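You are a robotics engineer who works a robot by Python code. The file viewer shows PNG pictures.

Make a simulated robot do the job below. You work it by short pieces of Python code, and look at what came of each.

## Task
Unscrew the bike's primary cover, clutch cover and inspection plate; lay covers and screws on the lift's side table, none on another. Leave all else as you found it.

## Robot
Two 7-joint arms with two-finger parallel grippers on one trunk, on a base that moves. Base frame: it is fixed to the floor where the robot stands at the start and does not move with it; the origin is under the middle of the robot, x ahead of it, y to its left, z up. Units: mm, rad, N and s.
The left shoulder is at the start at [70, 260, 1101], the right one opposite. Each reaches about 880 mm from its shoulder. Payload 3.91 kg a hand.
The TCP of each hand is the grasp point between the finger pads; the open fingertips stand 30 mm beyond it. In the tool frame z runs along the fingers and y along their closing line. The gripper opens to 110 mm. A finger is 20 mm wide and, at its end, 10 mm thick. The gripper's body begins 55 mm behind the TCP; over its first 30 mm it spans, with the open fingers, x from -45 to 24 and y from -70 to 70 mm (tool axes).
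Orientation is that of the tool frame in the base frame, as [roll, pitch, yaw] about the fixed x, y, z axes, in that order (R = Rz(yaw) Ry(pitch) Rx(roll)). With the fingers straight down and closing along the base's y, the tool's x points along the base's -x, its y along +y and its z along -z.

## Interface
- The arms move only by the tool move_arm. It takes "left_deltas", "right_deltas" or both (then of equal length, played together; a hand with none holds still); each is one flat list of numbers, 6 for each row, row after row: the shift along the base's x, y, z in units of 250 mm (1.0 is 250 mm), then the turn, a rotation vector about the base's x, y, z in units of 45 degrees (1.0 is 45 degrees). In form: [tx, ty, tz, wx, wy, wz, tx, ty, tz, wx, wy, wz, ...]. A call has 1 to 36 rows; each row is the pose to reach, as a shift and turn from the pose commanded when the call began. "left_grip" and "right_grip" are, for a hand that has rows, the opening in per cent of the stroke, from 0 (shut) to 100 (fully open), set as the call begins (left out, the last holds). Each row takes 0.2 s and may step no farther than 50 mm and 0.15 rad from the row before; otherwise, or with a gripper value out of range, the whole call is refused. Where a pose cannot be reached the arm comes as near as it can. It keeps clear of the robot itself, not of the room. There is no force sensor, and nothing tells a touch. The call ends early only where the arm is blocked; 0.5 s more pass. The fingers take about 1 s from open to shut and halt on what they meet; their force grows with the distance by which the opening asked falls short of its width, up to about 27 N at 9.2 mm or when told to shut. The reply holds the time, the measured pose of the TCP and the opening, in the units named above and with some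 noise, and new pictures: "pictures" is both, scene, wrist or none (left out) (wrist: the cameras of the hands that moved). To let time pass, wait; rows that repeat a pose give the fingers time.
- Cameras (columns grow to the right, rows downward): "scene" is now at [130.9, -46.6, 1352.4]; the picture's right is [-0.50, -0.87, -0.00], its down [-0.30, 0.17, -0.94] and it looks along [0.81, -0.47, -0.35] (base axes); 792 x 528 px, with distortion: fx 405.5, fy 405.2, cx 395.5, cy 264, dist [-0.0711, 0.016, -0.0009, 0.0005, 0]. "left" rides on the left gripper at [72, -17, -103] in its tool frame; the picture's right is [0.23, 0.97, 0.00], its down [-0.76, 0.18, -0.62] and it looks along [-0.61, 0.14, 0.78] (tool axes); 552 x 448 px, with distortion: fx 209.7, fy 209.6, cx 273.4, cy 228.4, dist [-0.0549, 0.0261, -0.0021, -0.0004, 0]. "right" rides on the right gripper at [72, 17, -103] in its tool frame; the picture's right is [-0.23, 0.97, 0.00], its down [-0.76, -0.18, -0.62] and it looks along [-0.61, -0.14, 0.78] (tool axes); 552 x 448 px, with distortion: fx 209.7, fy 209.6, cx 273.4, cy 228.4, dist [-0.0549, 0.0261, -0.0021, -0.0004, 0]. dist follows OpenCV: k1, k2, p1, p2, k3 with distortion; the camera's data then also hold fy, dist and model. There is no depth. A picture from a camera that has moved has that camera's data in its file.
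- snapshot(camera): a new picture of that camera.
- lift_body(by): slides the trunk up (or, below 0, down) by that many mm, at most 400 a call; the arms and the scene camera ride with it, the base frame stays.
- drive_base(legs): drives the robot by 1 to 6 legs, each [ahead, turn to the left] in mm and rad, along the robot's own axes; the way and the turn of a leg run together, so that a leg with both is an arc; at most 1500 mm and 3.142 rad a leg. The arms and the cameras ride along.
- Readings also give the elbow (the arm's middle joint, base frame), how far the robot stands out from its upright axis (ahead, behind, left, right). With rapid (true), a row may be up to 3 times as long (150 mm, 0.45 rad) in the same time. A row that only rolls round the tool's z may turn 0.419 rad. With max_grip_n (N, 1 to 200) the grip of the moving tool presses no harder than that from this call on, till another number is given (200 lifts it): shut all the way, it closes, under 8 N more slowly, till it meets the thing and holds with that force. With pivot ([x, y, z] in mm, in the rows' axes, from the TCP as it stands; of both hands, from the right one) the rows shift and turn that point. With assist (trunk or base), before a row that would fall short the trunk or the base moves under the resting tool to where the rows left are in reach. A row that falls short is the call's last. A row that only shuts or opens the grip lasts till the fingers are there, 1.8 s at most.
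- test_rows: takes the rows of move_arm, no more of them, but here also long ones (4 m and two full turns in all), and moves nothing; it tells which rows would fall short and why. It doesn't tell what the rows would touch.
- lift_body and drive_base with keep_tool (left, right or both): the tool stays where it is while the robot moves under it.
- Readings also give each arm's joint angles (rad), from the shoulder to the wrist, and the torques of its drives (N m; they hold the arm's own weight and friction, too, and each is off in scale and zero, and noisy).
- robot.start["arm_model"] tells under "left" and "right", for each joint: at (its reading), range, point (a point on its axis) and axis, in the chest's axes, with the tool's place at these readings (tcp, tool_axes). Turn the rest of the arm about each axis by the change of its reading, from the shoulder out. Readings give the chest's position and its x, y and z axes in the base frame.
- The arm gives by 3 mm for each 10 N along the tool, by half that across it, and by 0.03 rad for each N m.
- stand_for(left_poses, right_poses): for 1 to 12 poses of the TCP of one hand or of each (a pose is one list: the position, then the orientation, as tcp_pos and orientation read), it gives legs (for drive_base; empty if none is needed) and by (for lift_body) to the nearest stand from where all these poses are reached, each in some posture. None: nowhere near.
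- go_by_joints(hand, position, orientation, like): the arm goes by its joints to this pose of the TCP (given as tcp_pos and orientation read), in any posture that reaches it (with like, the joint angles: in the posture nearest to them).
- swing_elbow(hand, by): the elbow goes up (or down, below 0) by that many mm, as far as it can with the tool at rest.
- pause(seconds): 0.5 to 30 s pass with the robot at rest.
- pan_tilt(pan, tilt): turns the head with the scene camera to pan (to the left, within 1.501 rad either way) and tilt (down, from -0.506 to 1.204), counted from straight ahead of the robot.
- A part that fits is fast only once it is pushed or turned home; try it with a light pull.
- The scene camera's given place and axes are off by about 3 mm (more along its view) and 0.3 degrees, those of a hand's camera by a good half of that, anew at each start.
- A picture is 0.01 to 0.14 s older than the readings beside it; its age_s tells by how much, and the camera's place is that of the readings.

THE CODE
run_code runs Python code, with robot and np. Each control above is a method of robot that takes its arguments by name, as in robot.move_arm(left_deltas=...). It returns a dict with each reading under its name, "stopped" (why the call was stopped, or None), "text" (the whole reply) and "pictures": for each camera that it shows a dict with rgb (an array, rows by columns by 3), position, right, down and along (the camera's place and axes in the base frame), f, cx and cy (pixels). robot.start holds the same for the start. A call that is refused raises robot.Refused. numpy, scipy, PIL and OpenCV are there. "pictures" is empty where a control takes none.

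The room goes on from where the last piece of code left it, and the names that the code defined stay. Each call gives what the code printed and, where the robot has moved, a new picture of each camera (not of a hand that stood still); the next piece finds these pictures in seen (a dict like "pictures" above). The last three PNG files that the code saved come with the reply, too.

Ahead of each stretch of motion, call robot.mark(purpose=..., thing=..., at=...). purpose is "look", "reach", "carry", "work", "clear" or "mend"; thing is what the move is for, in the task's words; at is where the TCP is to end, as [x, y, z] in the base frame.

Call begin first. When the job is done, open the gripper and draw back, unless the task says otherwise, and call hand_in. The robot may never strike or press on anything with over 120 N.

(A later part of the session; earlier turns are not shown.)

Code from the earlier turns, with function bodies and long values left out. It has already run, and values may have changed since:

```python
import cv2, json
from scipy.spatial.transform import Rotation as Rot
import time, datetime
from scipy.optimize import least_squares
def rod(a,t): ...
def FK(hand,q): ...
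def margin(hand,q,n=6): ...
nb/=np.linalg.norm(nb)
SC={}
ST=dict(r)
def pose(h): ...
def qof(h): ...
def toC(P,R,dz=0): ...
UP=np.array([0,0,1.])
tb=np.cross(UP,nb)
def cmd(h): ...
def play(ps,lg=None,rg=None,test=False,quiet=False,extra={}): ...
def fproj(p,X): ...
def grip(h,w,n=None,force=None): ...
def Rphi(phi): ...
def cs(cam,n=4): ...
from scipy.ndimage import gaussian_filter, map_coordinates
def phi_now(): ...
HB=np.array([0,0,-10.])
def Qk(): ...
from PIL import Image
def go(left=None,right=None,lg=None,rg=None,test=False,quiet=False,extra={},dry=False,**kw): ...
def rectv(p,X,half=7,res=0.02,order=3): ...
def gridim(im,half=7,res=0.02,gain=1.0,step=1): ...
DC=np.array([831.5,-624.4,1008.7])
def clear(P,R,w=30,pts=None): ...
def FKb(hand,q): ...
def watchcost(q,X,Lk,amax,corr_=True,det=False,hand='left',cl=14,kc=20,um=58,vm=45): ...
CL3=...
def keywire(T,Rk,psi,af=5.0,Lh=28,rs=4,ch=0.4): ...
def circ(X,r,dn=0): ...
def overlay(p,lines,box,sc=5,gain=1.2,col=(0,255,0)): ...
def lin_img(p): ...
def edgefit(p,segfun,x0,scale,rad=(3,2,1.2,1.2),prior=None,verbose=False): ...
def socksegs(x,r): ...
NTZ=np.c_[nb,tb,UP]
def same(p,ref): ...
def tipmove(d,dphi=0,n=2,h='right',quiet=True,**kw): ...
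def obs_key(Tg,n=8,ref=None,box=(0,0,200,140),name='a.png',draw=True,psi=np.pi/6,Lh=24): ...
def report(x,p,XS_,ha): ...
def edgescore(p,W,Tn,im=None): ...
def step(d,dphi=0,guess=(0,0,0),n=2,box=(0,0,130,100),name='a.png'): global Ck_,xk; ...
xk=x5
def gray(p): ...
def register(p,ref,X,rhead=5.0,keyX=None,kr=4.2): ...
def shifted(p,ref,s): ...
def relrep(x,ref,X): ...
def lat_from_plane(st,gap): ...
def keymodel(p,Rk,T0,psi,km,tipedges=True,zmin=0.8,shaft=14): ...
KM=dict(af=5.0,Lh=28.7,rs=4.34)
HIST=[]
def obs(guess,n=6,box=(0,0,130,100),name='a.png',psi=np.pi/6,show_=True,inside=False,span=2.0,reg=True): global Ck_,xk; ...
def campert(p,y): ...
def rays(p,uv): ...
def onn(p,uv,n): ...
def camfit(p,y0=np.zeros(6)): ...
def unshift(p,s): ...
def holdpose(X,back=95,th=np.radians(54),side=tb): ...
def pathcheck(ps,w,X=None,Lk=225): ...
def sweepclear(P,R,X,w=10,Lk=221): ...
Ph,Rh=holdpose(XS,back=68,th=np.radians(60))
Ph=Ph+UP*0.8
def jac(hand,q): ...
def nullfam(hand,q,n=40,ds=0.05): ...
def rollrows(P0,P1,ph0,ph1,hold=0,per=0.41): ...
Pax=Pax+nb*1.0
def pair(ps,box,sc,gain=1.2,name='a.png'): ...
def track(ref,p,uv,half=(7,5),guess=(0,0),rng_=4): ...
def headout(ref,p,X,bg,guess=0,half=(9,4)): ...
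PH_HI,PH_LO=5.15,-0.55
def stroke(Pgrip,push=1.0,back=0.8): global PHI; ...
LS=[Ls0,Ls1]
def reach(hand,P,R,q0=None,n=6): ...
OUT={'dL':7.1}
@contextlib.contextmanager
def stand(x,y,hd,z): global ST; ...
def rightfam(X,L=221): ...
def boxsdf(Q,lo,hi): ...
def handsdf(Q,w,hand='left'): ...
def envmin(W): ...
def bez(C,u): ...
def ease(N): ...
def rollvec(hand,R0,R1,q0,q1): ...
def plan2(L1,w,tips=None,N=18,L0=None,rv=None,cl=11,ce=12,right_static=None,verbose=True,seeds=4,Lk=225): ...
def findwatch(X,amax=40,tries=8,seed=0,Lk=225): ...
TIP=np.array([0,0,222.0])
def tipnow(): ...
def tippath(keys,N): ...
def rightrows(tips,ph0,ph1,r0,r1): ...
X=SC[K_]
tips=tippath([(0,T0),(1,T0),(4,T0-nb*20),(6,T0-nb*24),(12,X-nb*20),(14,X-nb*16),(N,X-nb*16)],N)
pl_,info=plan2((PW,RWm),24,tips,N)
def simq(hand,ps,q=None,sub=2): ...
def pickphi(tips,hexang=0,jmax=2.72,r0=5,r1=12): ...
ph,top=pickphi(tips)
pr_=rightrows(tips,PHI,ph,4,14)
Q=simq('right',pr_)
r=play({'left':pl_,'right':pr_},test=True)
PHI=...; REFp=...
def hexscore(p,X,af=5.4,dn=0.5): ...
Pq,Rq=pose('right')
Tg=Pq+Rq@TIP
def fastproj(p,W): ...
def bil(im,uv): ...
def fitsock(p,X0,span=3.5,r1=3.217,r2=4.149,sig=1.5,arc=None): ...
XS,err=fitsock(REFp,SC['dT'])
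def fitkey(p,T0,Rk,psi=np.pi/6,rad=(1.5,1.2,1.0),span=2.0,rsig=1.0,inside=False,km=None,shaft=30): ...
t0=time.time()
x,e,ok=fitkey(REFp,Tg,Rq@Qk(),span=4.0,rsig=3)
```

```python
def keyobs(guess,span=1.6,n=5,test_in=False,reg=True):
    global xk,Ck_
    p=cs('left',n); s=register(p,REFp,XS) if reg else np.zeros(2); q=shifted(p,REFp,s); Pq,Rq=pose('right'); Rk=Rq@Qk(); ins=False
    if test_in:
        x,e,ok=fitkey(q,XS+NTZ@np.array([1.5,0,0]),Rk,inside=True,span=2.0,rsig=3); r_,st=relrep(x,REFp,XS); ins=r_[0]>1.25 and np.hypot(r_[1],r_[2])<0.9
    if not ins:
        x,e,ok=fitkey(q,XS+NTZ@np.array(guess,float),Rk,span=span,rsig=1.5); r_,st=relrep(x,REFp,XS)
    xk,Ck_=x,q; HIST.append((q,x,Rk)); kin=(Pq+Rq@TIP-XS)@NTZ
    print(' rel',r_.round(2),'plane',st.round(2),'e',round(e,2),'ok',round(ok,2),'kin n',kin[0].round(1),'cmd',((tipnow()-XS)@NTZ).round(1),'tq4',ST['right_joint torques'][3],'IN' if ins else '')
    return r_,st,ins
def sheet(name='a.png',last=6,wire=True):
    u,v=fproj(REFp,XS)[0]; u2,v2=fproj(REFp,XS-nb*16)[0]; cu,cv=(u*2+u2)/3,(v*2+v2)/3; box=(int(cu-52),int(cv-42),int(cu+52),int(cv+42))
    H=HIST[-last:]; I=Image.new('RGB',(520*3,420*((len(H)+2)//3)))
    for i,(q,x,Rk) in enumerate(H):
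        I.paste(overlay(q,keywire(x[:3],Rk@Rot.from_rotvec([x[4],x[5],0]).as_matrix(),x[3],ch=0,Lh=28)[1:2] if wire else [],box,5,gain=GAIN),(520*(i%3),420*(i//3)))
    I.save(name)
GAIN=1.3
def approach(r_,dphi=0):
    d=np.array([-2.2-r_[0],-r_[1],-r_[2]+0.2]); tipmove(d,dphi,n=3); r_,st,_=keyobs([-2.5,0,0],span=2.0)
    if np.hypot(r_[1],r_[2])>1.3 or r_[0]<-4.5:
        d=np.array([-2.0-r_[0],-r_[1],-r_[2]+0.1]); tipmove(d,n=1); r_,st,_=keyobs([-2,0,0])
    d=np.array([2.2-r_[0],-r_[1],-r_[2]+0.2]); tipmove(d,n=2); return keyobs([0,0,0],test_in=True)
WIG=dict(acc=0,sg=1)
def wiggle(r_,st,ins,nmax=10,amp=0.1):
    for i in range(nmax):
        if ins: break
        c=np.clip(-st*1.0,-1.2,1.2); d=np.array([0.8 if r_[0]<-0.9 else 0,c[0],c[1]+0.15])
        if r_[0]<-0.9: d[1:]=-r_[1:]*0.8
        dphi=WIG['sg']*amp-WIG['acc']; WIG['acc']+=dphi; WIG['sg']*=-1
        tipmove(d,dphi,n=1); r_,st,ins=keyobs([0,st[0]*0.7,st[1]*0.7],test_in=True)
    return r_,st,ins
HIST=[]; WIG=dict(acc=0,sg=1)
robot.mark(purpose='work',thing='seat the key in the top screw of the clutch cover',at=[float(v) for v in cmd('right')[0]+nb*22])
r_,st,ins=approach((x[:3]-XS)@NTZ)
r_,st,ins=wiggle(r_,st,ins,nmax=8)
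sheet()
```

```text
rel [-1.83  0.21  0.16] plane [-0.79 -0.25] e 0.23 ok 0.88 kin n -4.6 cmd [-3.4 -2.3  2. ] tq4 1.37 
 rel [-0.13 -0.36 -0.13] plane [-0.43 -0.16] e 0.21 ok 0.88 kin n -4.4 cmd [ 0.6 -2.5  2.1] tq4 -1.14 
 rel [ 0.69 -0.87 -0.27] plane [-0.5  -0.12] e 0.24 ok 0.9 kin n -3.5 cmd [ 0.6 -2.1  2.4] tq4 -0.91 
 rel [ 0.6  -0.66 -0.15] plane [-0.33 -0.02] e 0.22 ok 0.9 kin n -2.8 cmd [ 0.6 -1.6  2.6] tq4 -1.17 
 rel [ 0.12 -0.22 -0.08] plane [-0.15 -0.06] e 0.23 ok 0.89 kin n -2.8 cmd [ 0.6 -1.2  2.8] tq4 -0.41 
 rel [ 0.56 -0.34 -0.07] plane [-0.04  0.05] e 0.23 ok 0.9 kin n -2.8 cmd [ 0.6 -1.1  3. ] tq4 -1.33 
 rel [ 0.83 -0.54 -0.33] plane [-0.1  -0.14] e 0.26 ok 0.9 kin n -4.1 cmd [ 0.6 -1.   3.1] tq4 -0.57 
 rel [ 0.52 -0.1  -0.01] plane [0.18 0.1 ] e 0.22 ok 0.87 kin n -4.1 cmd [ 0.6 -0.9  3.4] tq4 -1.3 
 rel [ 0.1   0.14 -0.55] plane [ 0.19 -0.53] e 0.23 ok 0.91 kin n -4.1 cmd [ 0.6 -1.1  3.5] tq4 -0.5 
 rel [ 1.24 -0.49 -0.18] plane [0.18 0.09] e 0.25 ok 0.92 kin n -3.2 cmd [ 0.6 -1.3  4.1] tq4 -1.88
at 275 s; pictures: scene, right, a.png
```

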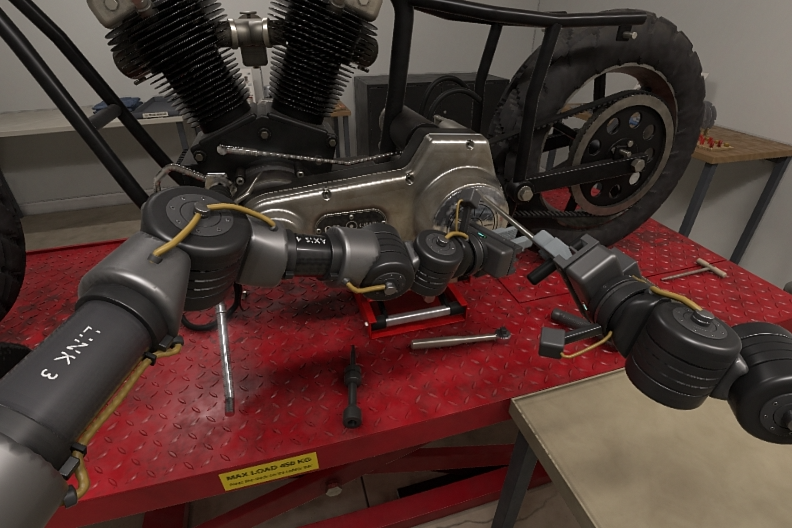

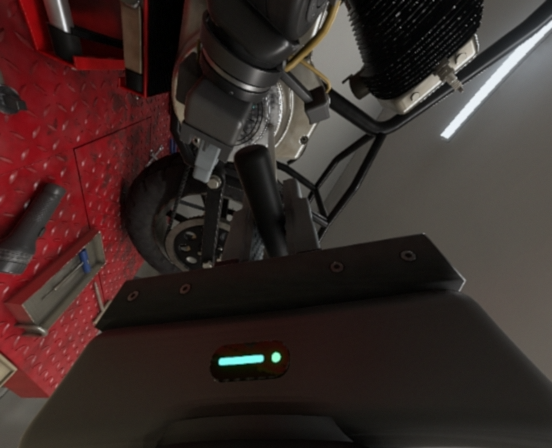

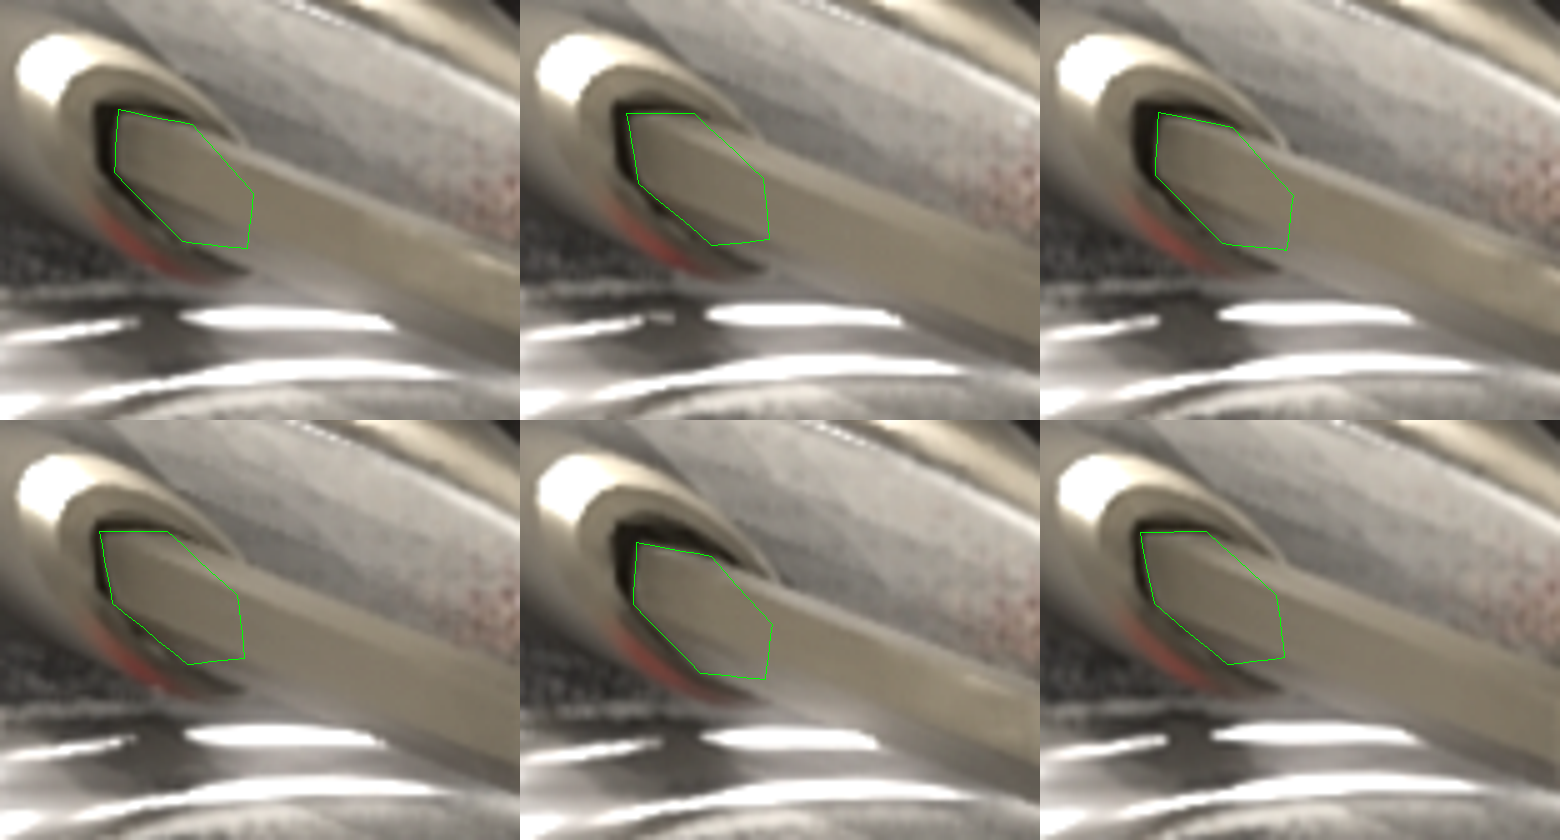

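```python
def tiprows(seq):
    """seq: list of (d, dphi) measured from the present command"""
    P,R=cmd('right'); T=P+R@TIP; ax=R@Qk()[:,2]; out=[]
    for d,a in seq:
        Rn=rod(ax,a)@R; out.append((T+NTZ@np.array(d,float)-Rn@TIP,Rn))
    return play({'right':out},quiet=True)
def wiggle(r_,st,ins,nmax=6,amp=0.07,aim=(0.12,0.05),dn=0,gain=1.2):
    for i in range(nmax):
        if ins: break
        c=np.clip(-(st-np.array(aim))*gain,-1.3,1.3); d=np.array([dn if i==0 else 0,c[0],c[1]+0.15])
        if r_[0]<-0.9: d=np.array([0.9,-r_[1]*0.8,-r_[2]*0.8])
        a0=-WIG['acc']; WIG['acc']=0; s=WIG['sg']; WIG['sg']*=-1
        tiprows([(d,a0+s*amp*(1 if abs(a0+s*amp)<0.145 else 0)),(d,a0-s*amp),(d,a0)]); r_,st,ins=keyobs([0,st[0]*0.7,st[1]*0.7],test_in=True)
    return r_,st,ins
r_,st,ins=wiggle(r_,st*0+[0.18,-0.1],False,nmax=5,dn=-1.2)
sheet()
```

```text
rel [ 0.31  0.04 -0.26] plane [ 0.2  -0.19] e 0.23 ok 0.85 kin n -3.1 cmd [-0.6 -1.4  4.5] tq4 -0.6 
 rel [-0.12  0.25 -0.23] plane [ 0.18 -0.26] e 0.22 ok 0.85 kin n -5.3 cmd [-0.6 -1.5  4.9] tq4 -0.36 
 rel [-0.1   0.25 -0.25] plane [ 0.19 -0.27] e 0.23 ok 0.88 kin n -5.4 cmd [-0.6 -1.6  5.4] tq4 -0.38 
 rel [ 0.6  -0.06 -0.36] plane [ 0.26 -0.23] e 0.25 ok 0.85 kin n -4.5 cmd [-0.6 -1.6  6. ] tq4 -0.6 
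 rel [-0.1   0.25 -0.24] plane [ 0.2  -0.26] e 0.25 ok 0.89 kin n -3.7 cmd [-0.6 -1.8  6.4] tq4 -0.49
at 281 s; pictures: scene, right, a.png
```

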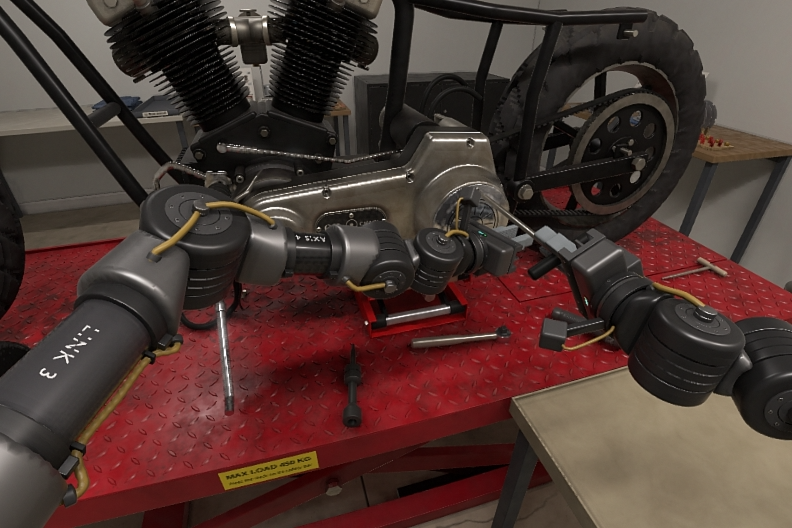

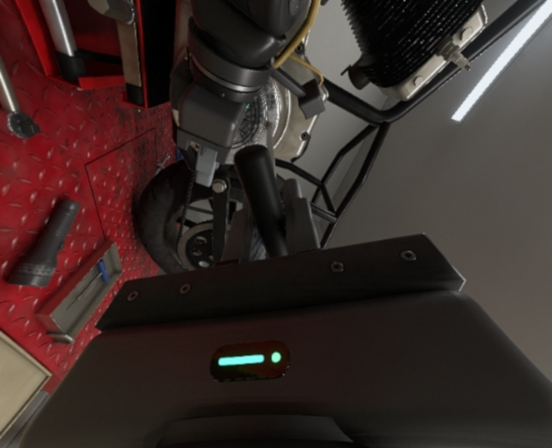

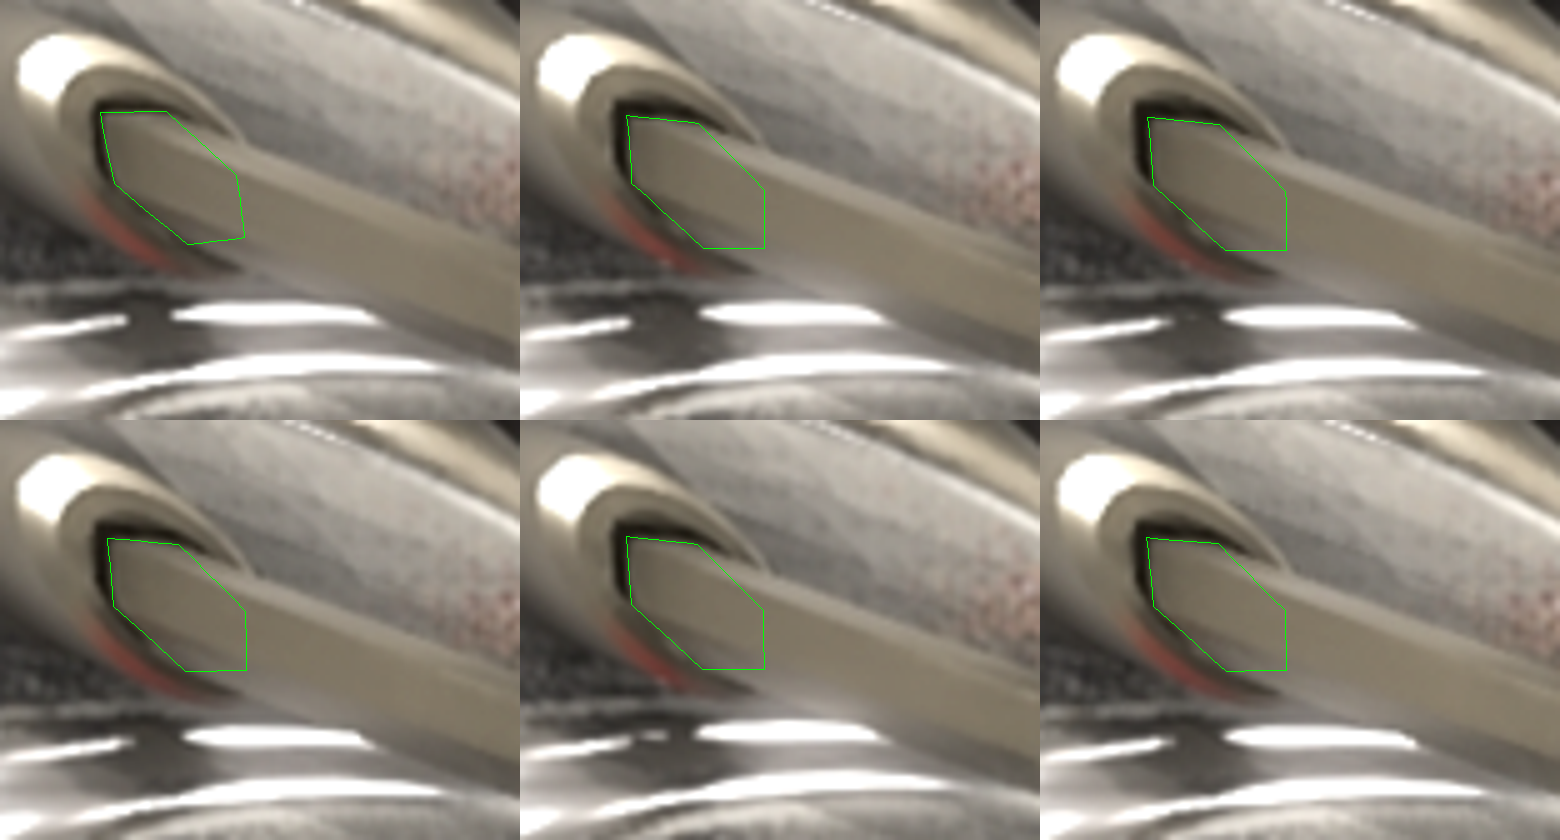

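```python
def nudge(st,dn=-0.5,amp=3.0,aim=(0.08,0.03)):
    v=np.array(aim)-st; v=v/np.linalg.norm(v)*amp
    tiprows([([dn,v[0],v[1]+0.3],0)]); return keyobs([0,st[0]*0.5,st[1]*0.5],test_in=True)
for i in range(3):
    s0=st; r_,st,ins=nudge(st)
    if ins or np.linalg.norm(st-s0)>0.12: break
sheet(last=3)
```

```text
rel [-0.34  0.37 -0.22] plane [ 0.19 -0.29] e 0.26 ok 0.85 kin n -4.2 cmd [-1.1 -2.9  9.5] tq4 -0.78 
 rel [-0.33  0.03 -0.01] plane [-0.15 -0.08] e 0.27 ok 0.55 kin n -4.0 cmd [-1.6 -3.9 12.7] tq4 -0.15
at 282 s; pictures: scene, right, a.png
```

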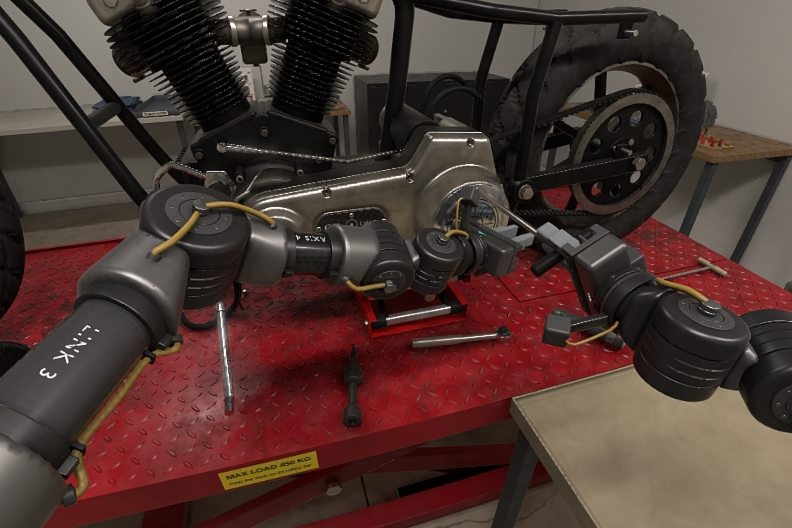

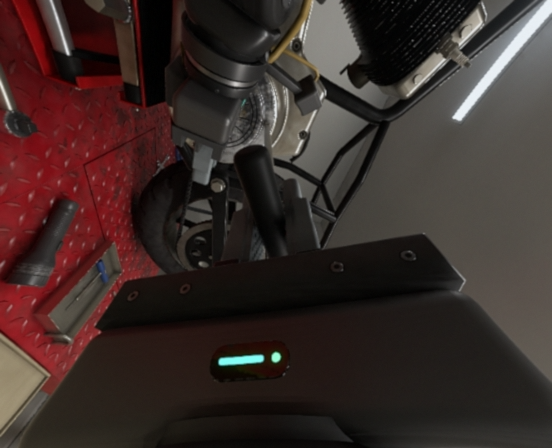

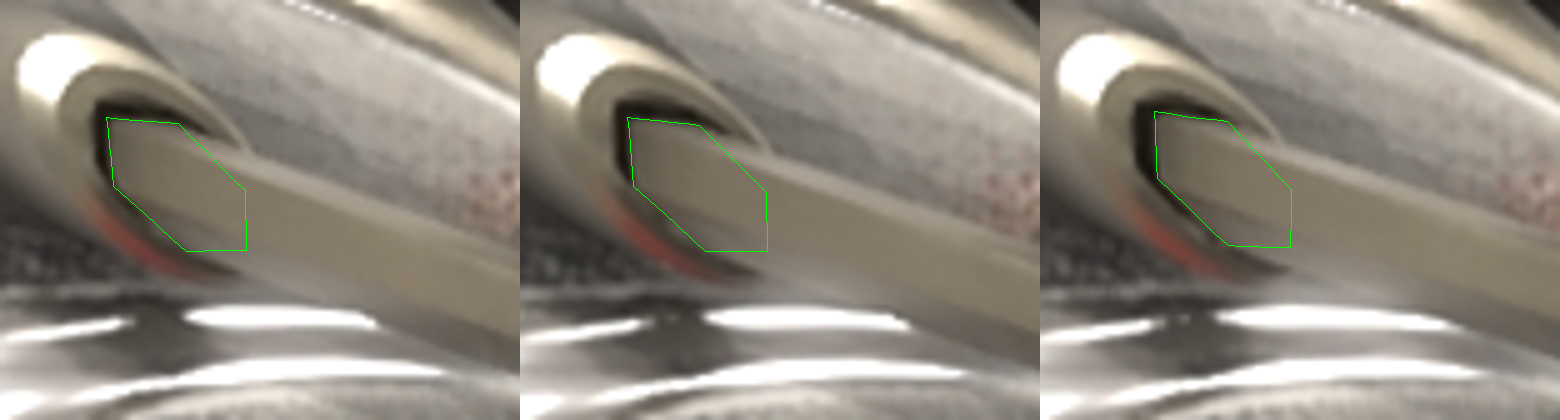

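```python
OFF=np.array([-3.3,-0.5,0.0])
def updtip(r_):
    """key's lean in the grip from where the tip is seen"""
    global TIP
    Pq,Rq=pose('right'); v=Rq.T@(XS+NTZ@(r_+OFF*[0,1,1])-Pq)-HB; L=np.linalg.norm(TIP-HB); v[2]=np.sqrt(L*L-v[0]**2-v[1]**2); TIP=HB+v
def lean():
    a=(cmd('right')[1]@Qk()[:,2])@NTZ; return np.degrees(-a[1:]).round(1)   # where the handle leans to (t,z)
updtip(r_); print(TIP,lean())
r_,st,ins=keyobs([0,0,0],test_in=True); print(xk[3:]); sheet(last=1)
ims=gridim(rectv(Ck_,XS+0.5*nb,half=5.5,res=0.0145),half=5.5,res=0.0145,gain=1.7); ims.save('b.png')
```

```text
[  5.537  -8.818 221.766] [-0.1  2.6]
 rel [-0.09 -0.09 -0.11] plane [-0.14 -0.13] e 0.24 ok 0.89 kin n -4.2 cmd [-1.8 -3.5  2.3] tq4 -0.15 
[ 0.523 -0.003 -0.009]
at 282 s; pictures: a.png, b.png
```

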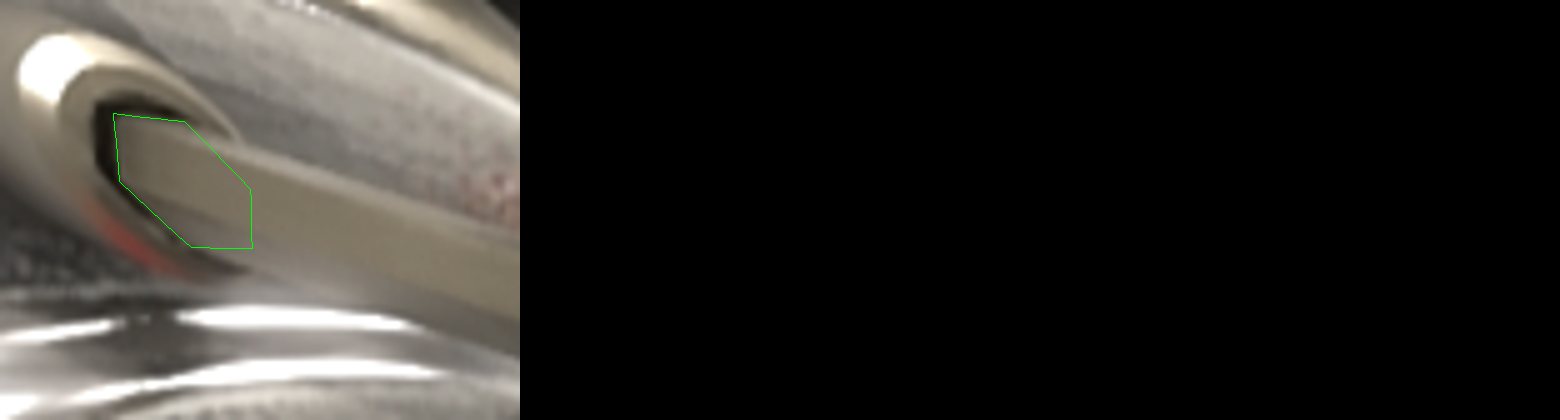

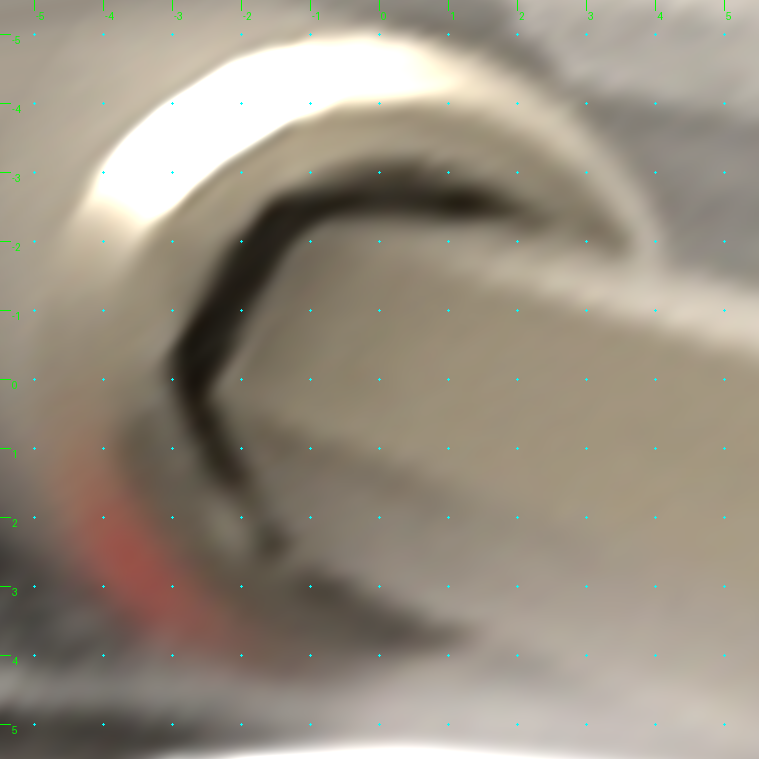

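```python
for i in range(3):
    s0=st; r_,st,ins=nudge(st,dn=-0.3,aim=(0.15,0.1)); updtip(np.array([0,st[0],st[1]]))
    if ins or np.linalg.norm(st-s0)>0.12: break
print(lean()); sheet(last=3)
```

```text
rel [-0.93  0.32  0.07] plane [-0.19 -0.14] e 0.21 ok 0.9 kin n -3.7 cmd [-2.1 -1.2  4.4] tq4 0.62 
 rel [-0.18  0.77  0.31] plane [0.67 0.27] e 0.24 ok 0.86 kin n -4.1 cmd [-2.6  2.6  3.4] tq4 0.83 
[0.  3.7]
at 283 s; pictures: scene, right, a.png
```

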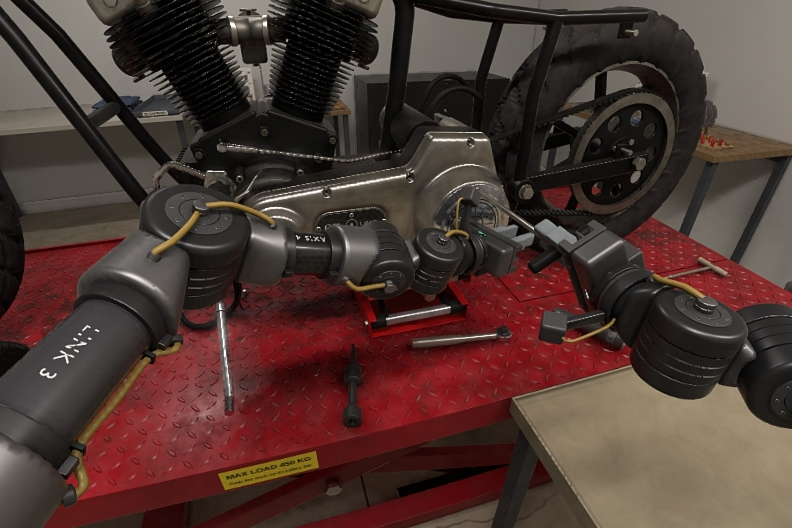

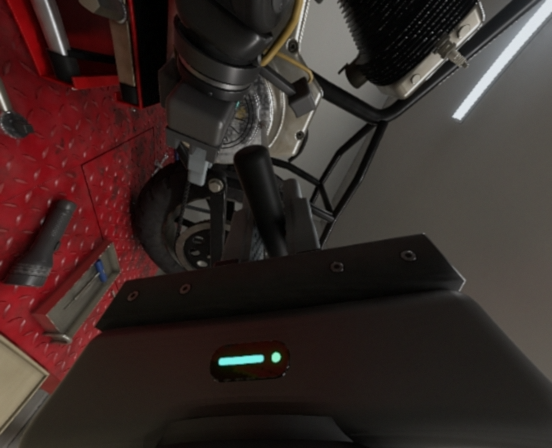

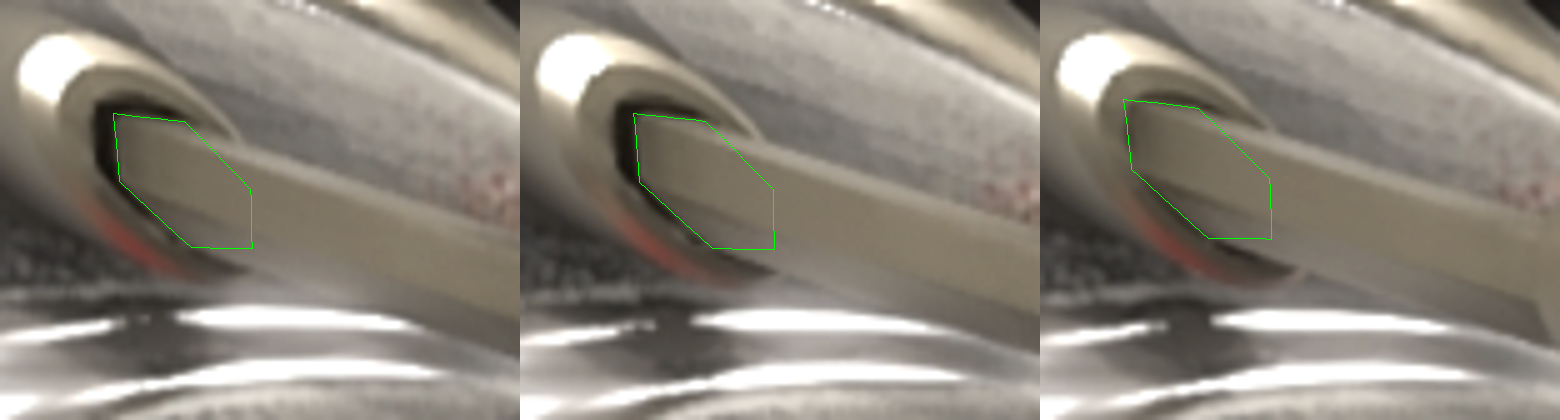

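```python
tiprows([([2,-0.5,-0.5],0),([3.5,-1,-1],0)]); r_,st,ins=keyobs([1,0,0],test_in=True); sheet(last=1)
```

```text
rel [2.22 0.7  0.09] plane [1.85 0.57] e 0.21 ok 0.9 kin n 0.5 cmd [ 0.9 -0.2  1.1] tq4 0.61 IN
at 284 s; pictures: scene, right, a.png
```

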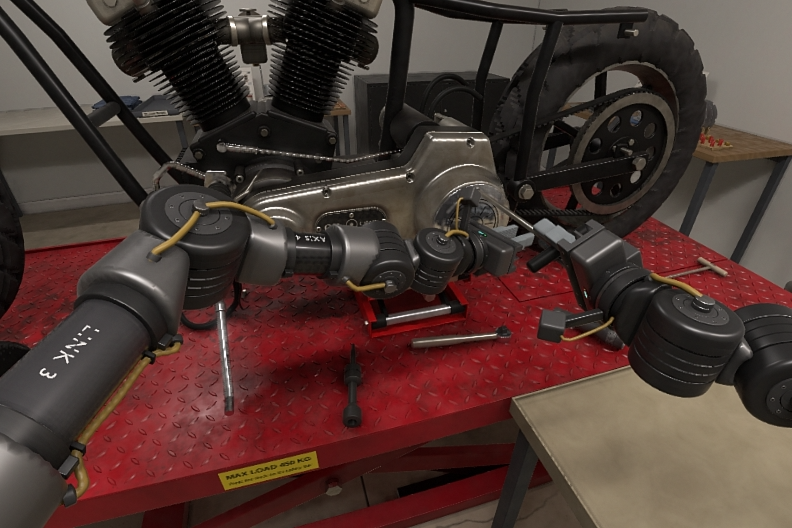

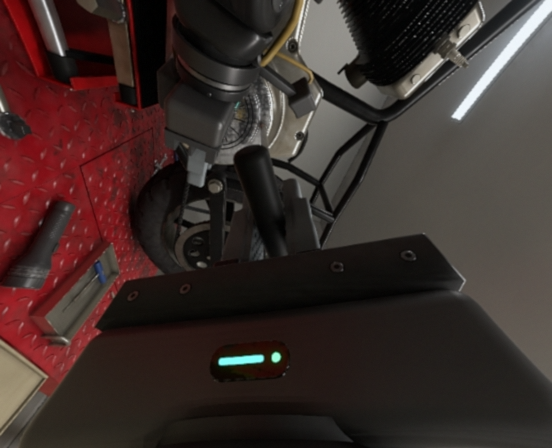

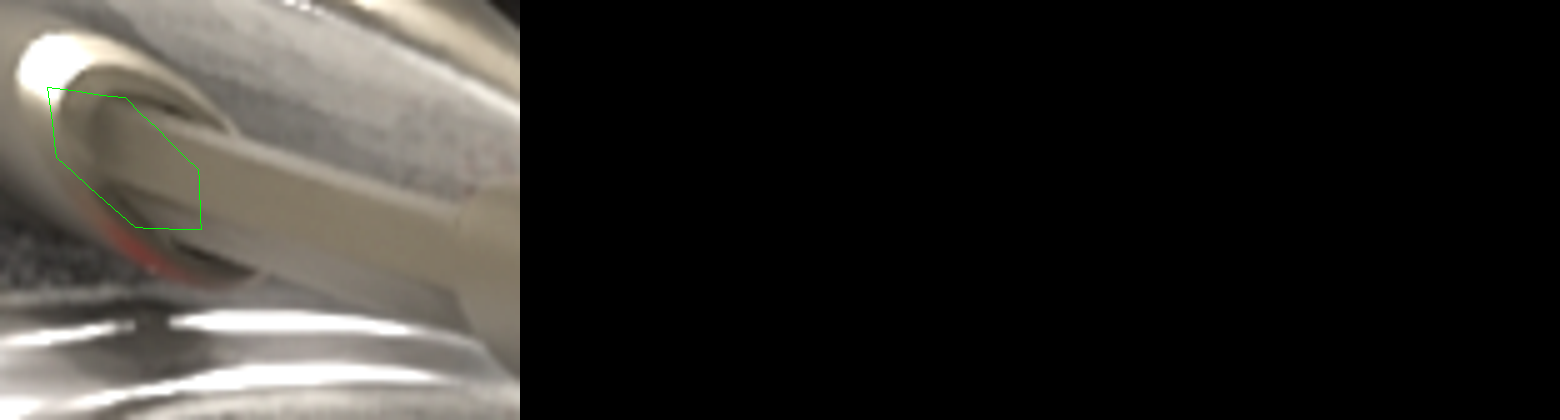

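```python
def philims(P,ph,jhi=2.72,jlo=-2.86):
    q0=simq('right',[(P,Rphi(ph))],sub=6)[-1]; out=[]
    for sg,lim in((1,jhi),(-1,jlo)):
        phs=ph+sg*np.arange(0,7,0.15); Q=simq('right',[(P,Rphi(a)) for a in phs],q0,sub=1)
        out.append(float(np.interp(sg*lim,sg*Q[:,6],phs))); i=np.argmin(np.abs(Q[:,6]-lim)); out.append((round(float(margin('right',Q[i])),2),FKb('right',Q[i])[2][3].round()))
    return out
def home_and_first(XK,back=68,th=60,side=tb,dry=False):
    global PHI,TIP,PH_HI,PH_LO,Pax,TURN,XKK,Ph,Rh
    XKK=XK; Pax=XK+nb*(4.3+2.0-222); ph=phi_now(); L=philims(Pax,ph); print('limits',L); PH_HI,PH_LO=L[0],L[2]
    Ph,Rh=holdpose(XK,back=back,th=np.radians(th),side=side); Ph=Ph+UP*0.8
    rr=rollrows(Pax,Pax,ph,PH_LO); N=max(len(rr),14); rr=rr+[rr[-1]]*(N-len(rr))
    pl_,info=plan2((Ph,Rh),24,np.tile(XK+nb*4,(N+1,1)),N)
    while info['rstep']>0.145 or info['step']>48:
        N+=2; rr+=[rr[-1]]*2; pl_,info=plan2((Ph,Rh),24,np.tile(XK+nb*4,(N+1,1)),N)
    print('sweep',sweepclear(Ph,Rh,XK),'env',clear(Ph,Rh),'left q',simq('left',pl_)[-1].round(2))
    if dry or info['key']<6.5 or info['env']<7: return False
    r=play({'left':pl_},test=True)
    if 'short' in r['text']: return False
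    go(right=[(Pax,Rphi(ph))],n=3,quiet=True); TIP=np.array([0,0,222.]); PHI=ph
    r_,st,ins=keyobs([4,0,0],test_in=True)
    dep=st@(CRv()/ (CRv()@CRv())); print('depth',dep.round(2))
    if dep<3.2: print('not home'); return False
    robot.mark(purpose='work',thing='unscrew '+NAME,at=[float(v) for v in Pax])
    r=play({'left':pl_,'right':rr},quiet=True)
    if r['stopped']: return False
    TURN=(ph-PH_LO-0.16)/(2*np.pi); PHI=PH_LO
    return True
def CRv(): c=(np.array(REFp['position'])-XS)@NTZ; return c[1:]/(-c[0])
NAME='top screw of the clutch cover'
ok=home_and_first(XS+NTZ@np.array([-3.5,-0.5,0]))
print(ok,TURN,ST['right_elbow'],qof('right'))
```

```text
limits [-1.8287802805071682, (0.36, array([ 248., -918., 1063.])), -7.634201936077081, (0.21, array([ 273., -879., 1219.]))]
{'key': np.float64(6.7), 'env': np.float64(13.8), 'hand': np.float64(28.4), 'step': 30, 'rstep': 0.143}
sweep 24.0 env (47.3, 'derby') left q [ 1.48  0.35 -1.51  1.55  0.04 -0.63 -0.1 ]
every row is in reach
 rel [ 3.21  0.54 -0.03] plane [2.19 0.66] e 0.21 ok 0.91 kin n 2.1 cmd [ 2.8 -0.5  0. ] tq4 0.21 IN
depth 3.91
True 0.8562228504603484 [267.5, -893.0, 1191.5] [ 1.902  0.595 -2.224  2.155  0.552 -0.986 -2.946]
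at 288 s; pictures: scene, right, left
```

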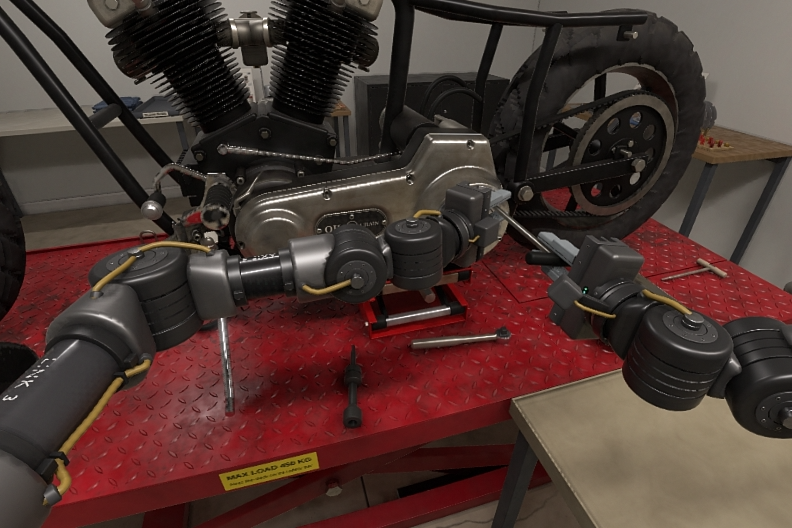

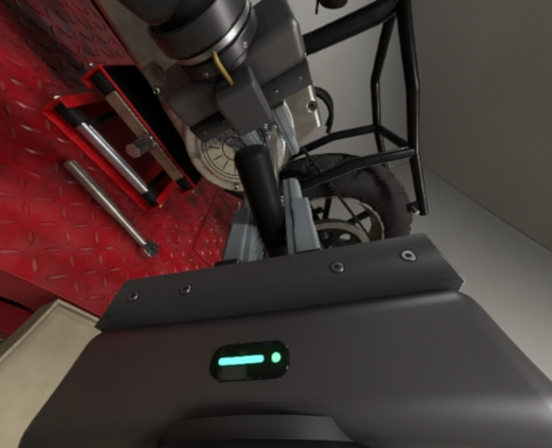

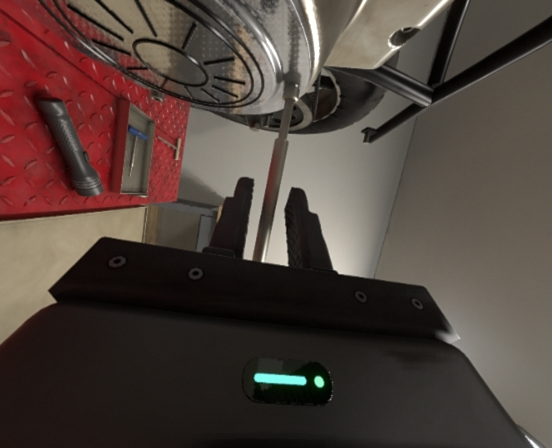

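```python
PITCH=1.27
def stroke(Pgrip,lo,push=1.0):
    global PHI,TURN
    r=play({'right':[(Pgrip,Rphi(PHI))]*3+rollrows(Pgrip,Pgrip,PHI,PH_HI)},rg=110,quiet=True); old=PHI; PHI=PH_HI
    if r['stopped']: return False
    ez=ST['right_elbow'][2]; j=qof('right')[6]; P1=Pgrip+nb*push
    r=play({'right':[(Pgrip,Rphi(PHI))]*4+[(P1,Rphi(PHI))]+rollrows(P1,P1,PHI,lo)},rg=0,quiet=True); PHI=lo; TURN+=1+(old-lo)/(2*np.pi)
    print('t',ST['time'],'turns',round(TURN,2),'elbow',round(ez),round(ST['right_elbow'][2]),'w',ST['right_gripper_width'],ST['left_gripper_width'],'j7',j,qof('right')[6],'lag',((cmd('right')[0]-pose('right')[0])@NTZ).round(1),end=' ')
    return not r['stopped']
def cycles(target,bg=None,nmax=12,chk=True,first=True):
    global PH_LO,LS,outv
    if first: grip('left',0,force=4); LS=[cs('left',4)]; outv=0
    for i in range(nmax):
        if TURN>target-0.12: break
        if qof('right')[6]<-2.9: PH_LO=max(PH_LO,PHI+0.08)
        lo=max(PH_LO,PHI+2*np.pi*(1-(target-TURN))); t_0=TURN
        if lo>PH_HI-0.3: lo=PH_HI-0.3
        if not stroke(Pax-nb*(1.0+TURN*PITCH),lo): return False
        LS.append(cs('left',4))
        if bg is not None:
            o=headout(LS[-2],LS[-1],XKK-nb*t_0*PITCH,bg,(TURN-t_0)*PITCH); outv+=o[0]; print('head +%.2f'%o[0],o[1:])
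            if chk and o[0]<0.45*(TURN-t_0)*PITCH: print('NOT ADVANCING'); return False
        else: print()
        if abs(ST['right_gripper_width']-16)>1.5: print('grip odd'); return False
    return True
def lsheet(n=3,name='a.png'):
    u,v=fproj(LS[0],XKK)[0]; pair([LS[0]]+LS[-(n-1):],(int(u)-35,int(v)-28,int(u)+35,int(v)+57),7,name=name)
print(cycles(5.75,bg=np.array([262.,68.]))); lsheet()
```

```text
left t 290.0 pos [ 759.4 -625.7 1074.8] err [ 0.1 -0.3 -0.9] rot err [ 0.002 -0.001  0.002] w 8.0 q [ 1.48  0.35 -1.52  1.54  0.05 -0.63 -0.1 ]
t 299.5 turns 1.84 elbow 1043 1189 w 16.0 8.3 j7 2.667 -2.869 lag [ 3.5  1.7 -0.9] head +1.50 (np.float32(0.02), np.float32(0.02))
t 308.8 turns 2.84 elbow 1053 1194 w 16.0 8.4 j7 2.695 -2.855 lag [ 2.4  1.3 -0.7] head +1.44 (np.float32(0.01), np.float32(0.02))
t 318.2 turns 3.84 elbow 1062 1180 w 16.2 8.3 j7 2.69 -2.897 lag [ 3.4 -0.7 -0.2] head +1.33 (np.float32(0.02), np.float32(0.01))
t 327.5 turns 4.84 elbow 1053 1188 w 16.2 8.3 j7 2.681 -2.875 lag [ 1.8 -0.4  0.1] head +1.03 (np.float32(0.15), np.float32(0.01))
t 336.8 turns 5.75 elbow 1057 1174 w 16.1 8.4 j7 2.704 -2.311 lag [2.3 0.3 0.6] head +0.82 (np.float32(0.2), np.float32(0.02))
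True
at 337 s; pictures: scene, right, left, a.png
```

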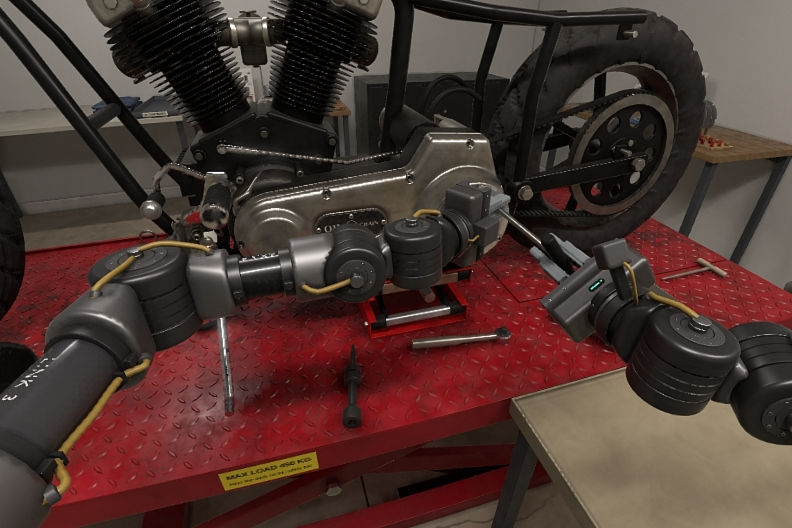

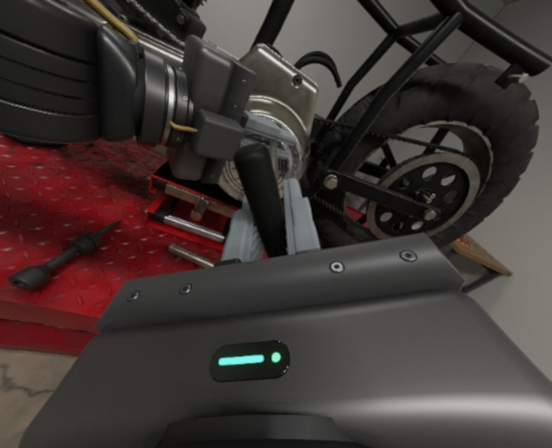

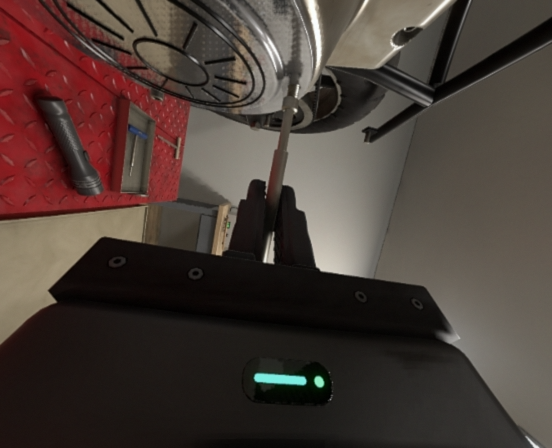

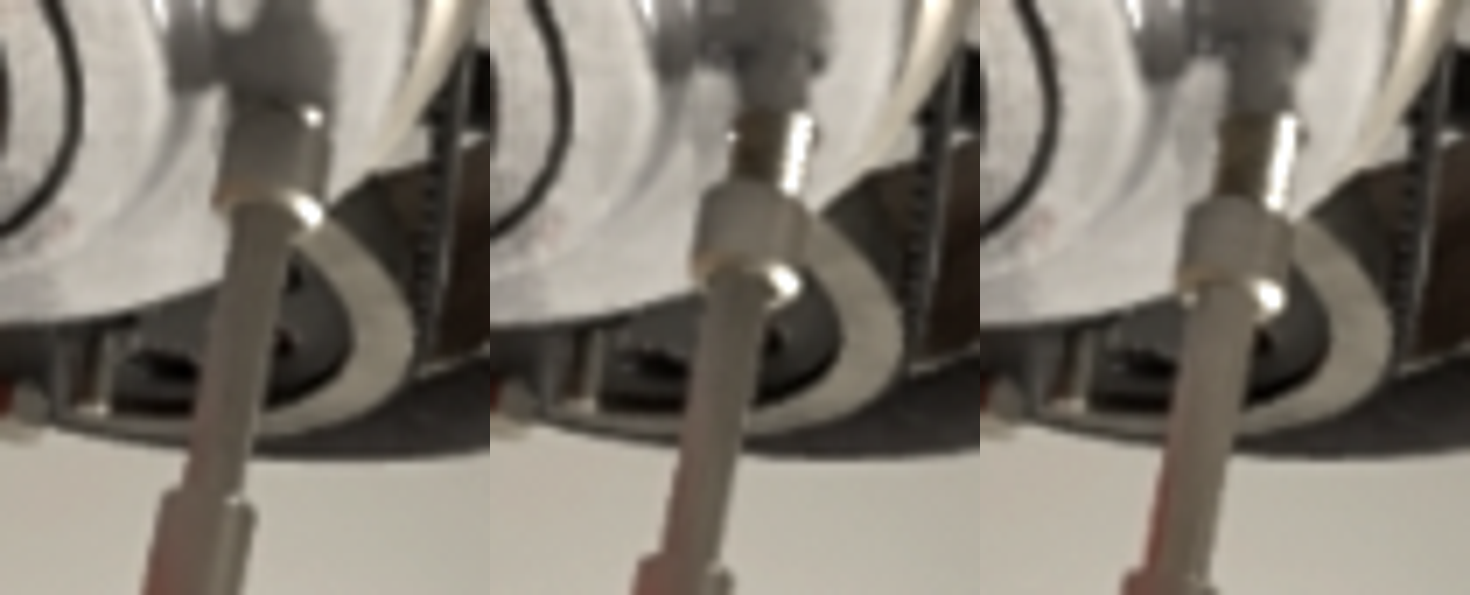

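```python
OUT['dT']=7.2; SCK={'dT':XKK.copy(),'dL':SC['dL']+nb*3.5}
def envdist(W):
    W=np.atleast_2d(W); n=W@nb; t=W@tb; z=W[:,2]; q=np.c_[n,t,z]
    def cyl(C,r,n0,n1=2000):
        d=np.c_[np.hypot(t-C@tb,z-C[2])-r,np.maximum(n0-n,n-n1)]; return np.linalg.norm(np.maximum(d,0),axis=1)+np.minimum(d.max(1),0)
    D={'face':boxsdf(q,[819,-815,912],[1100,-270,1155]),'derby':cyl(DC,80,766),'dome':cyl(DC,92,795),
       'jack':boxsdf(q,[822,-790,723],[1100,-520,886]),'hex':cyl(np.array([844,-557,852.]),14,784),
       'peg':cyl(np.array([776,-216,1096.]),22,748),'deck':z-745,'frame':boxsdf(q,[870,-1400,723],[1200,0,1500])}
    for k,o in OUT.items(): D[k]=cyl(SC[k],8,SC[k]@nb-o-1)
    return D
RW=findwatch(SC['dR'],40,tries=10)
for c,q in RW[:5]: print(round(c,2),q.round(2),watchcost(q,SC['dR'],225,40,det=True))
```

```text
0.33 [ 1.35 -0.09 -1.96  0.69  0.36 -0.13 -1.44] {'mmpx': array([0.15, 0.28]), 'uv': (58, 45), 'ang': 31, 'env': 14, 'key': 20, 'hand': 29, 'mg': np.float64(0.31), 'P': array([ 782., -740.,  912.]), 'z': array([ 0.46, -0.89, -0.03]), 'x': array([ 0.01, -0.03,  1.  ]), 'elbow': array([ 559., -310., 1007.]), 'pen': 0.0}
0.33 [ 1.44 -0.   -1.88  0.89  0.04 -0.19 -1.51] {'mmpx': array([0.15, 0.28]), 'uv': (58, 45), 'ang': 32, 'env': 14, 'key': 20, 'hand': 28, 'mg': np.float64(0.4), 'P': array([ 780., -723.,  902.]), 'z': array([ 0.45, -0.86, -0.25]), 'x': array([ 0.04, -0.27,  0.96]), 'elbow': array([ 581., -285., 1042.]), 'pen': 0.0}
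0.33 [ 1.35 -0.07 -1.91  0.73  0.3  -0.15 -1.53] {'mmpx': array([0.15, 0.29]), 'uv': (58, 46), 'ang': 30, 'env': 14, 'key': 21, 'hand': 32, 'mg': np.float64(0.34), 'P': array([ 784., -736.,  908.]), 'z': array([ 0.46, -0.88, -0.06]), 'x': array([-0.02, -0.08,  1.  ]), 'elbow': array([ 563., -304., 1008.]), 'pen': 0.0}
0.35 [ 1.45  0.01 -1.9   0.92  0.05 -0.23 -1.54] {'mmpx': array([0.16, 0.31]), 'uv': (58, 49), 'ang': 30, 'env': 19, 'key': 22, 'hand': 27, 'mg': np.float64(0.41), 'P': array([ 778., -720.,  901.]), 'z': array([ 0.46, -0.85, -0.25]), 'x': array([-0.  , -0.28,  0.96]), 'elbow': array([ 583., -282., 1044.]), 'pen': 0.0}
0.39 [ 1.26  0.02 -1.19  1.04  0.12 -0.27  0.81] {'mmpx': array([0.17, 0.34]), 'uv': (480, 45), 'ang': 27, 'env': 14, 'key': 20, 'hand': 33, 'mg': np.float64(0.42), 'P': array([ 784., -723., 1055.]), 'z': array([ 0.52, -0.84,  0.12]), 'x': array([ 0.27,  0.03, -0.96]), 'elbow': array([ 575., -274.,  994.]), 'pen': 0.0}
at 337 s; pictures: none, as the robot has not moved
```

```python
def withdraw(d=14):
    P,R=cmd('right'); Pl,Rl=cmd('left')
    robot.mark(purpose='clear',thing='key out of the '+NAME,at=[float(v) for v in P-nb*d])
    play({'left':[(Pl,Rl)]*5,'right':[(P,R)]*2+[(P-nb*d*s,R) for s in(0.3,0.65,1)]},lg=24,quiet=True)
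    LS.append(cs('left',4)); lsheet()
withdraw()
```

```text
at 338 s; pictures: scene, right, left, a.png
```

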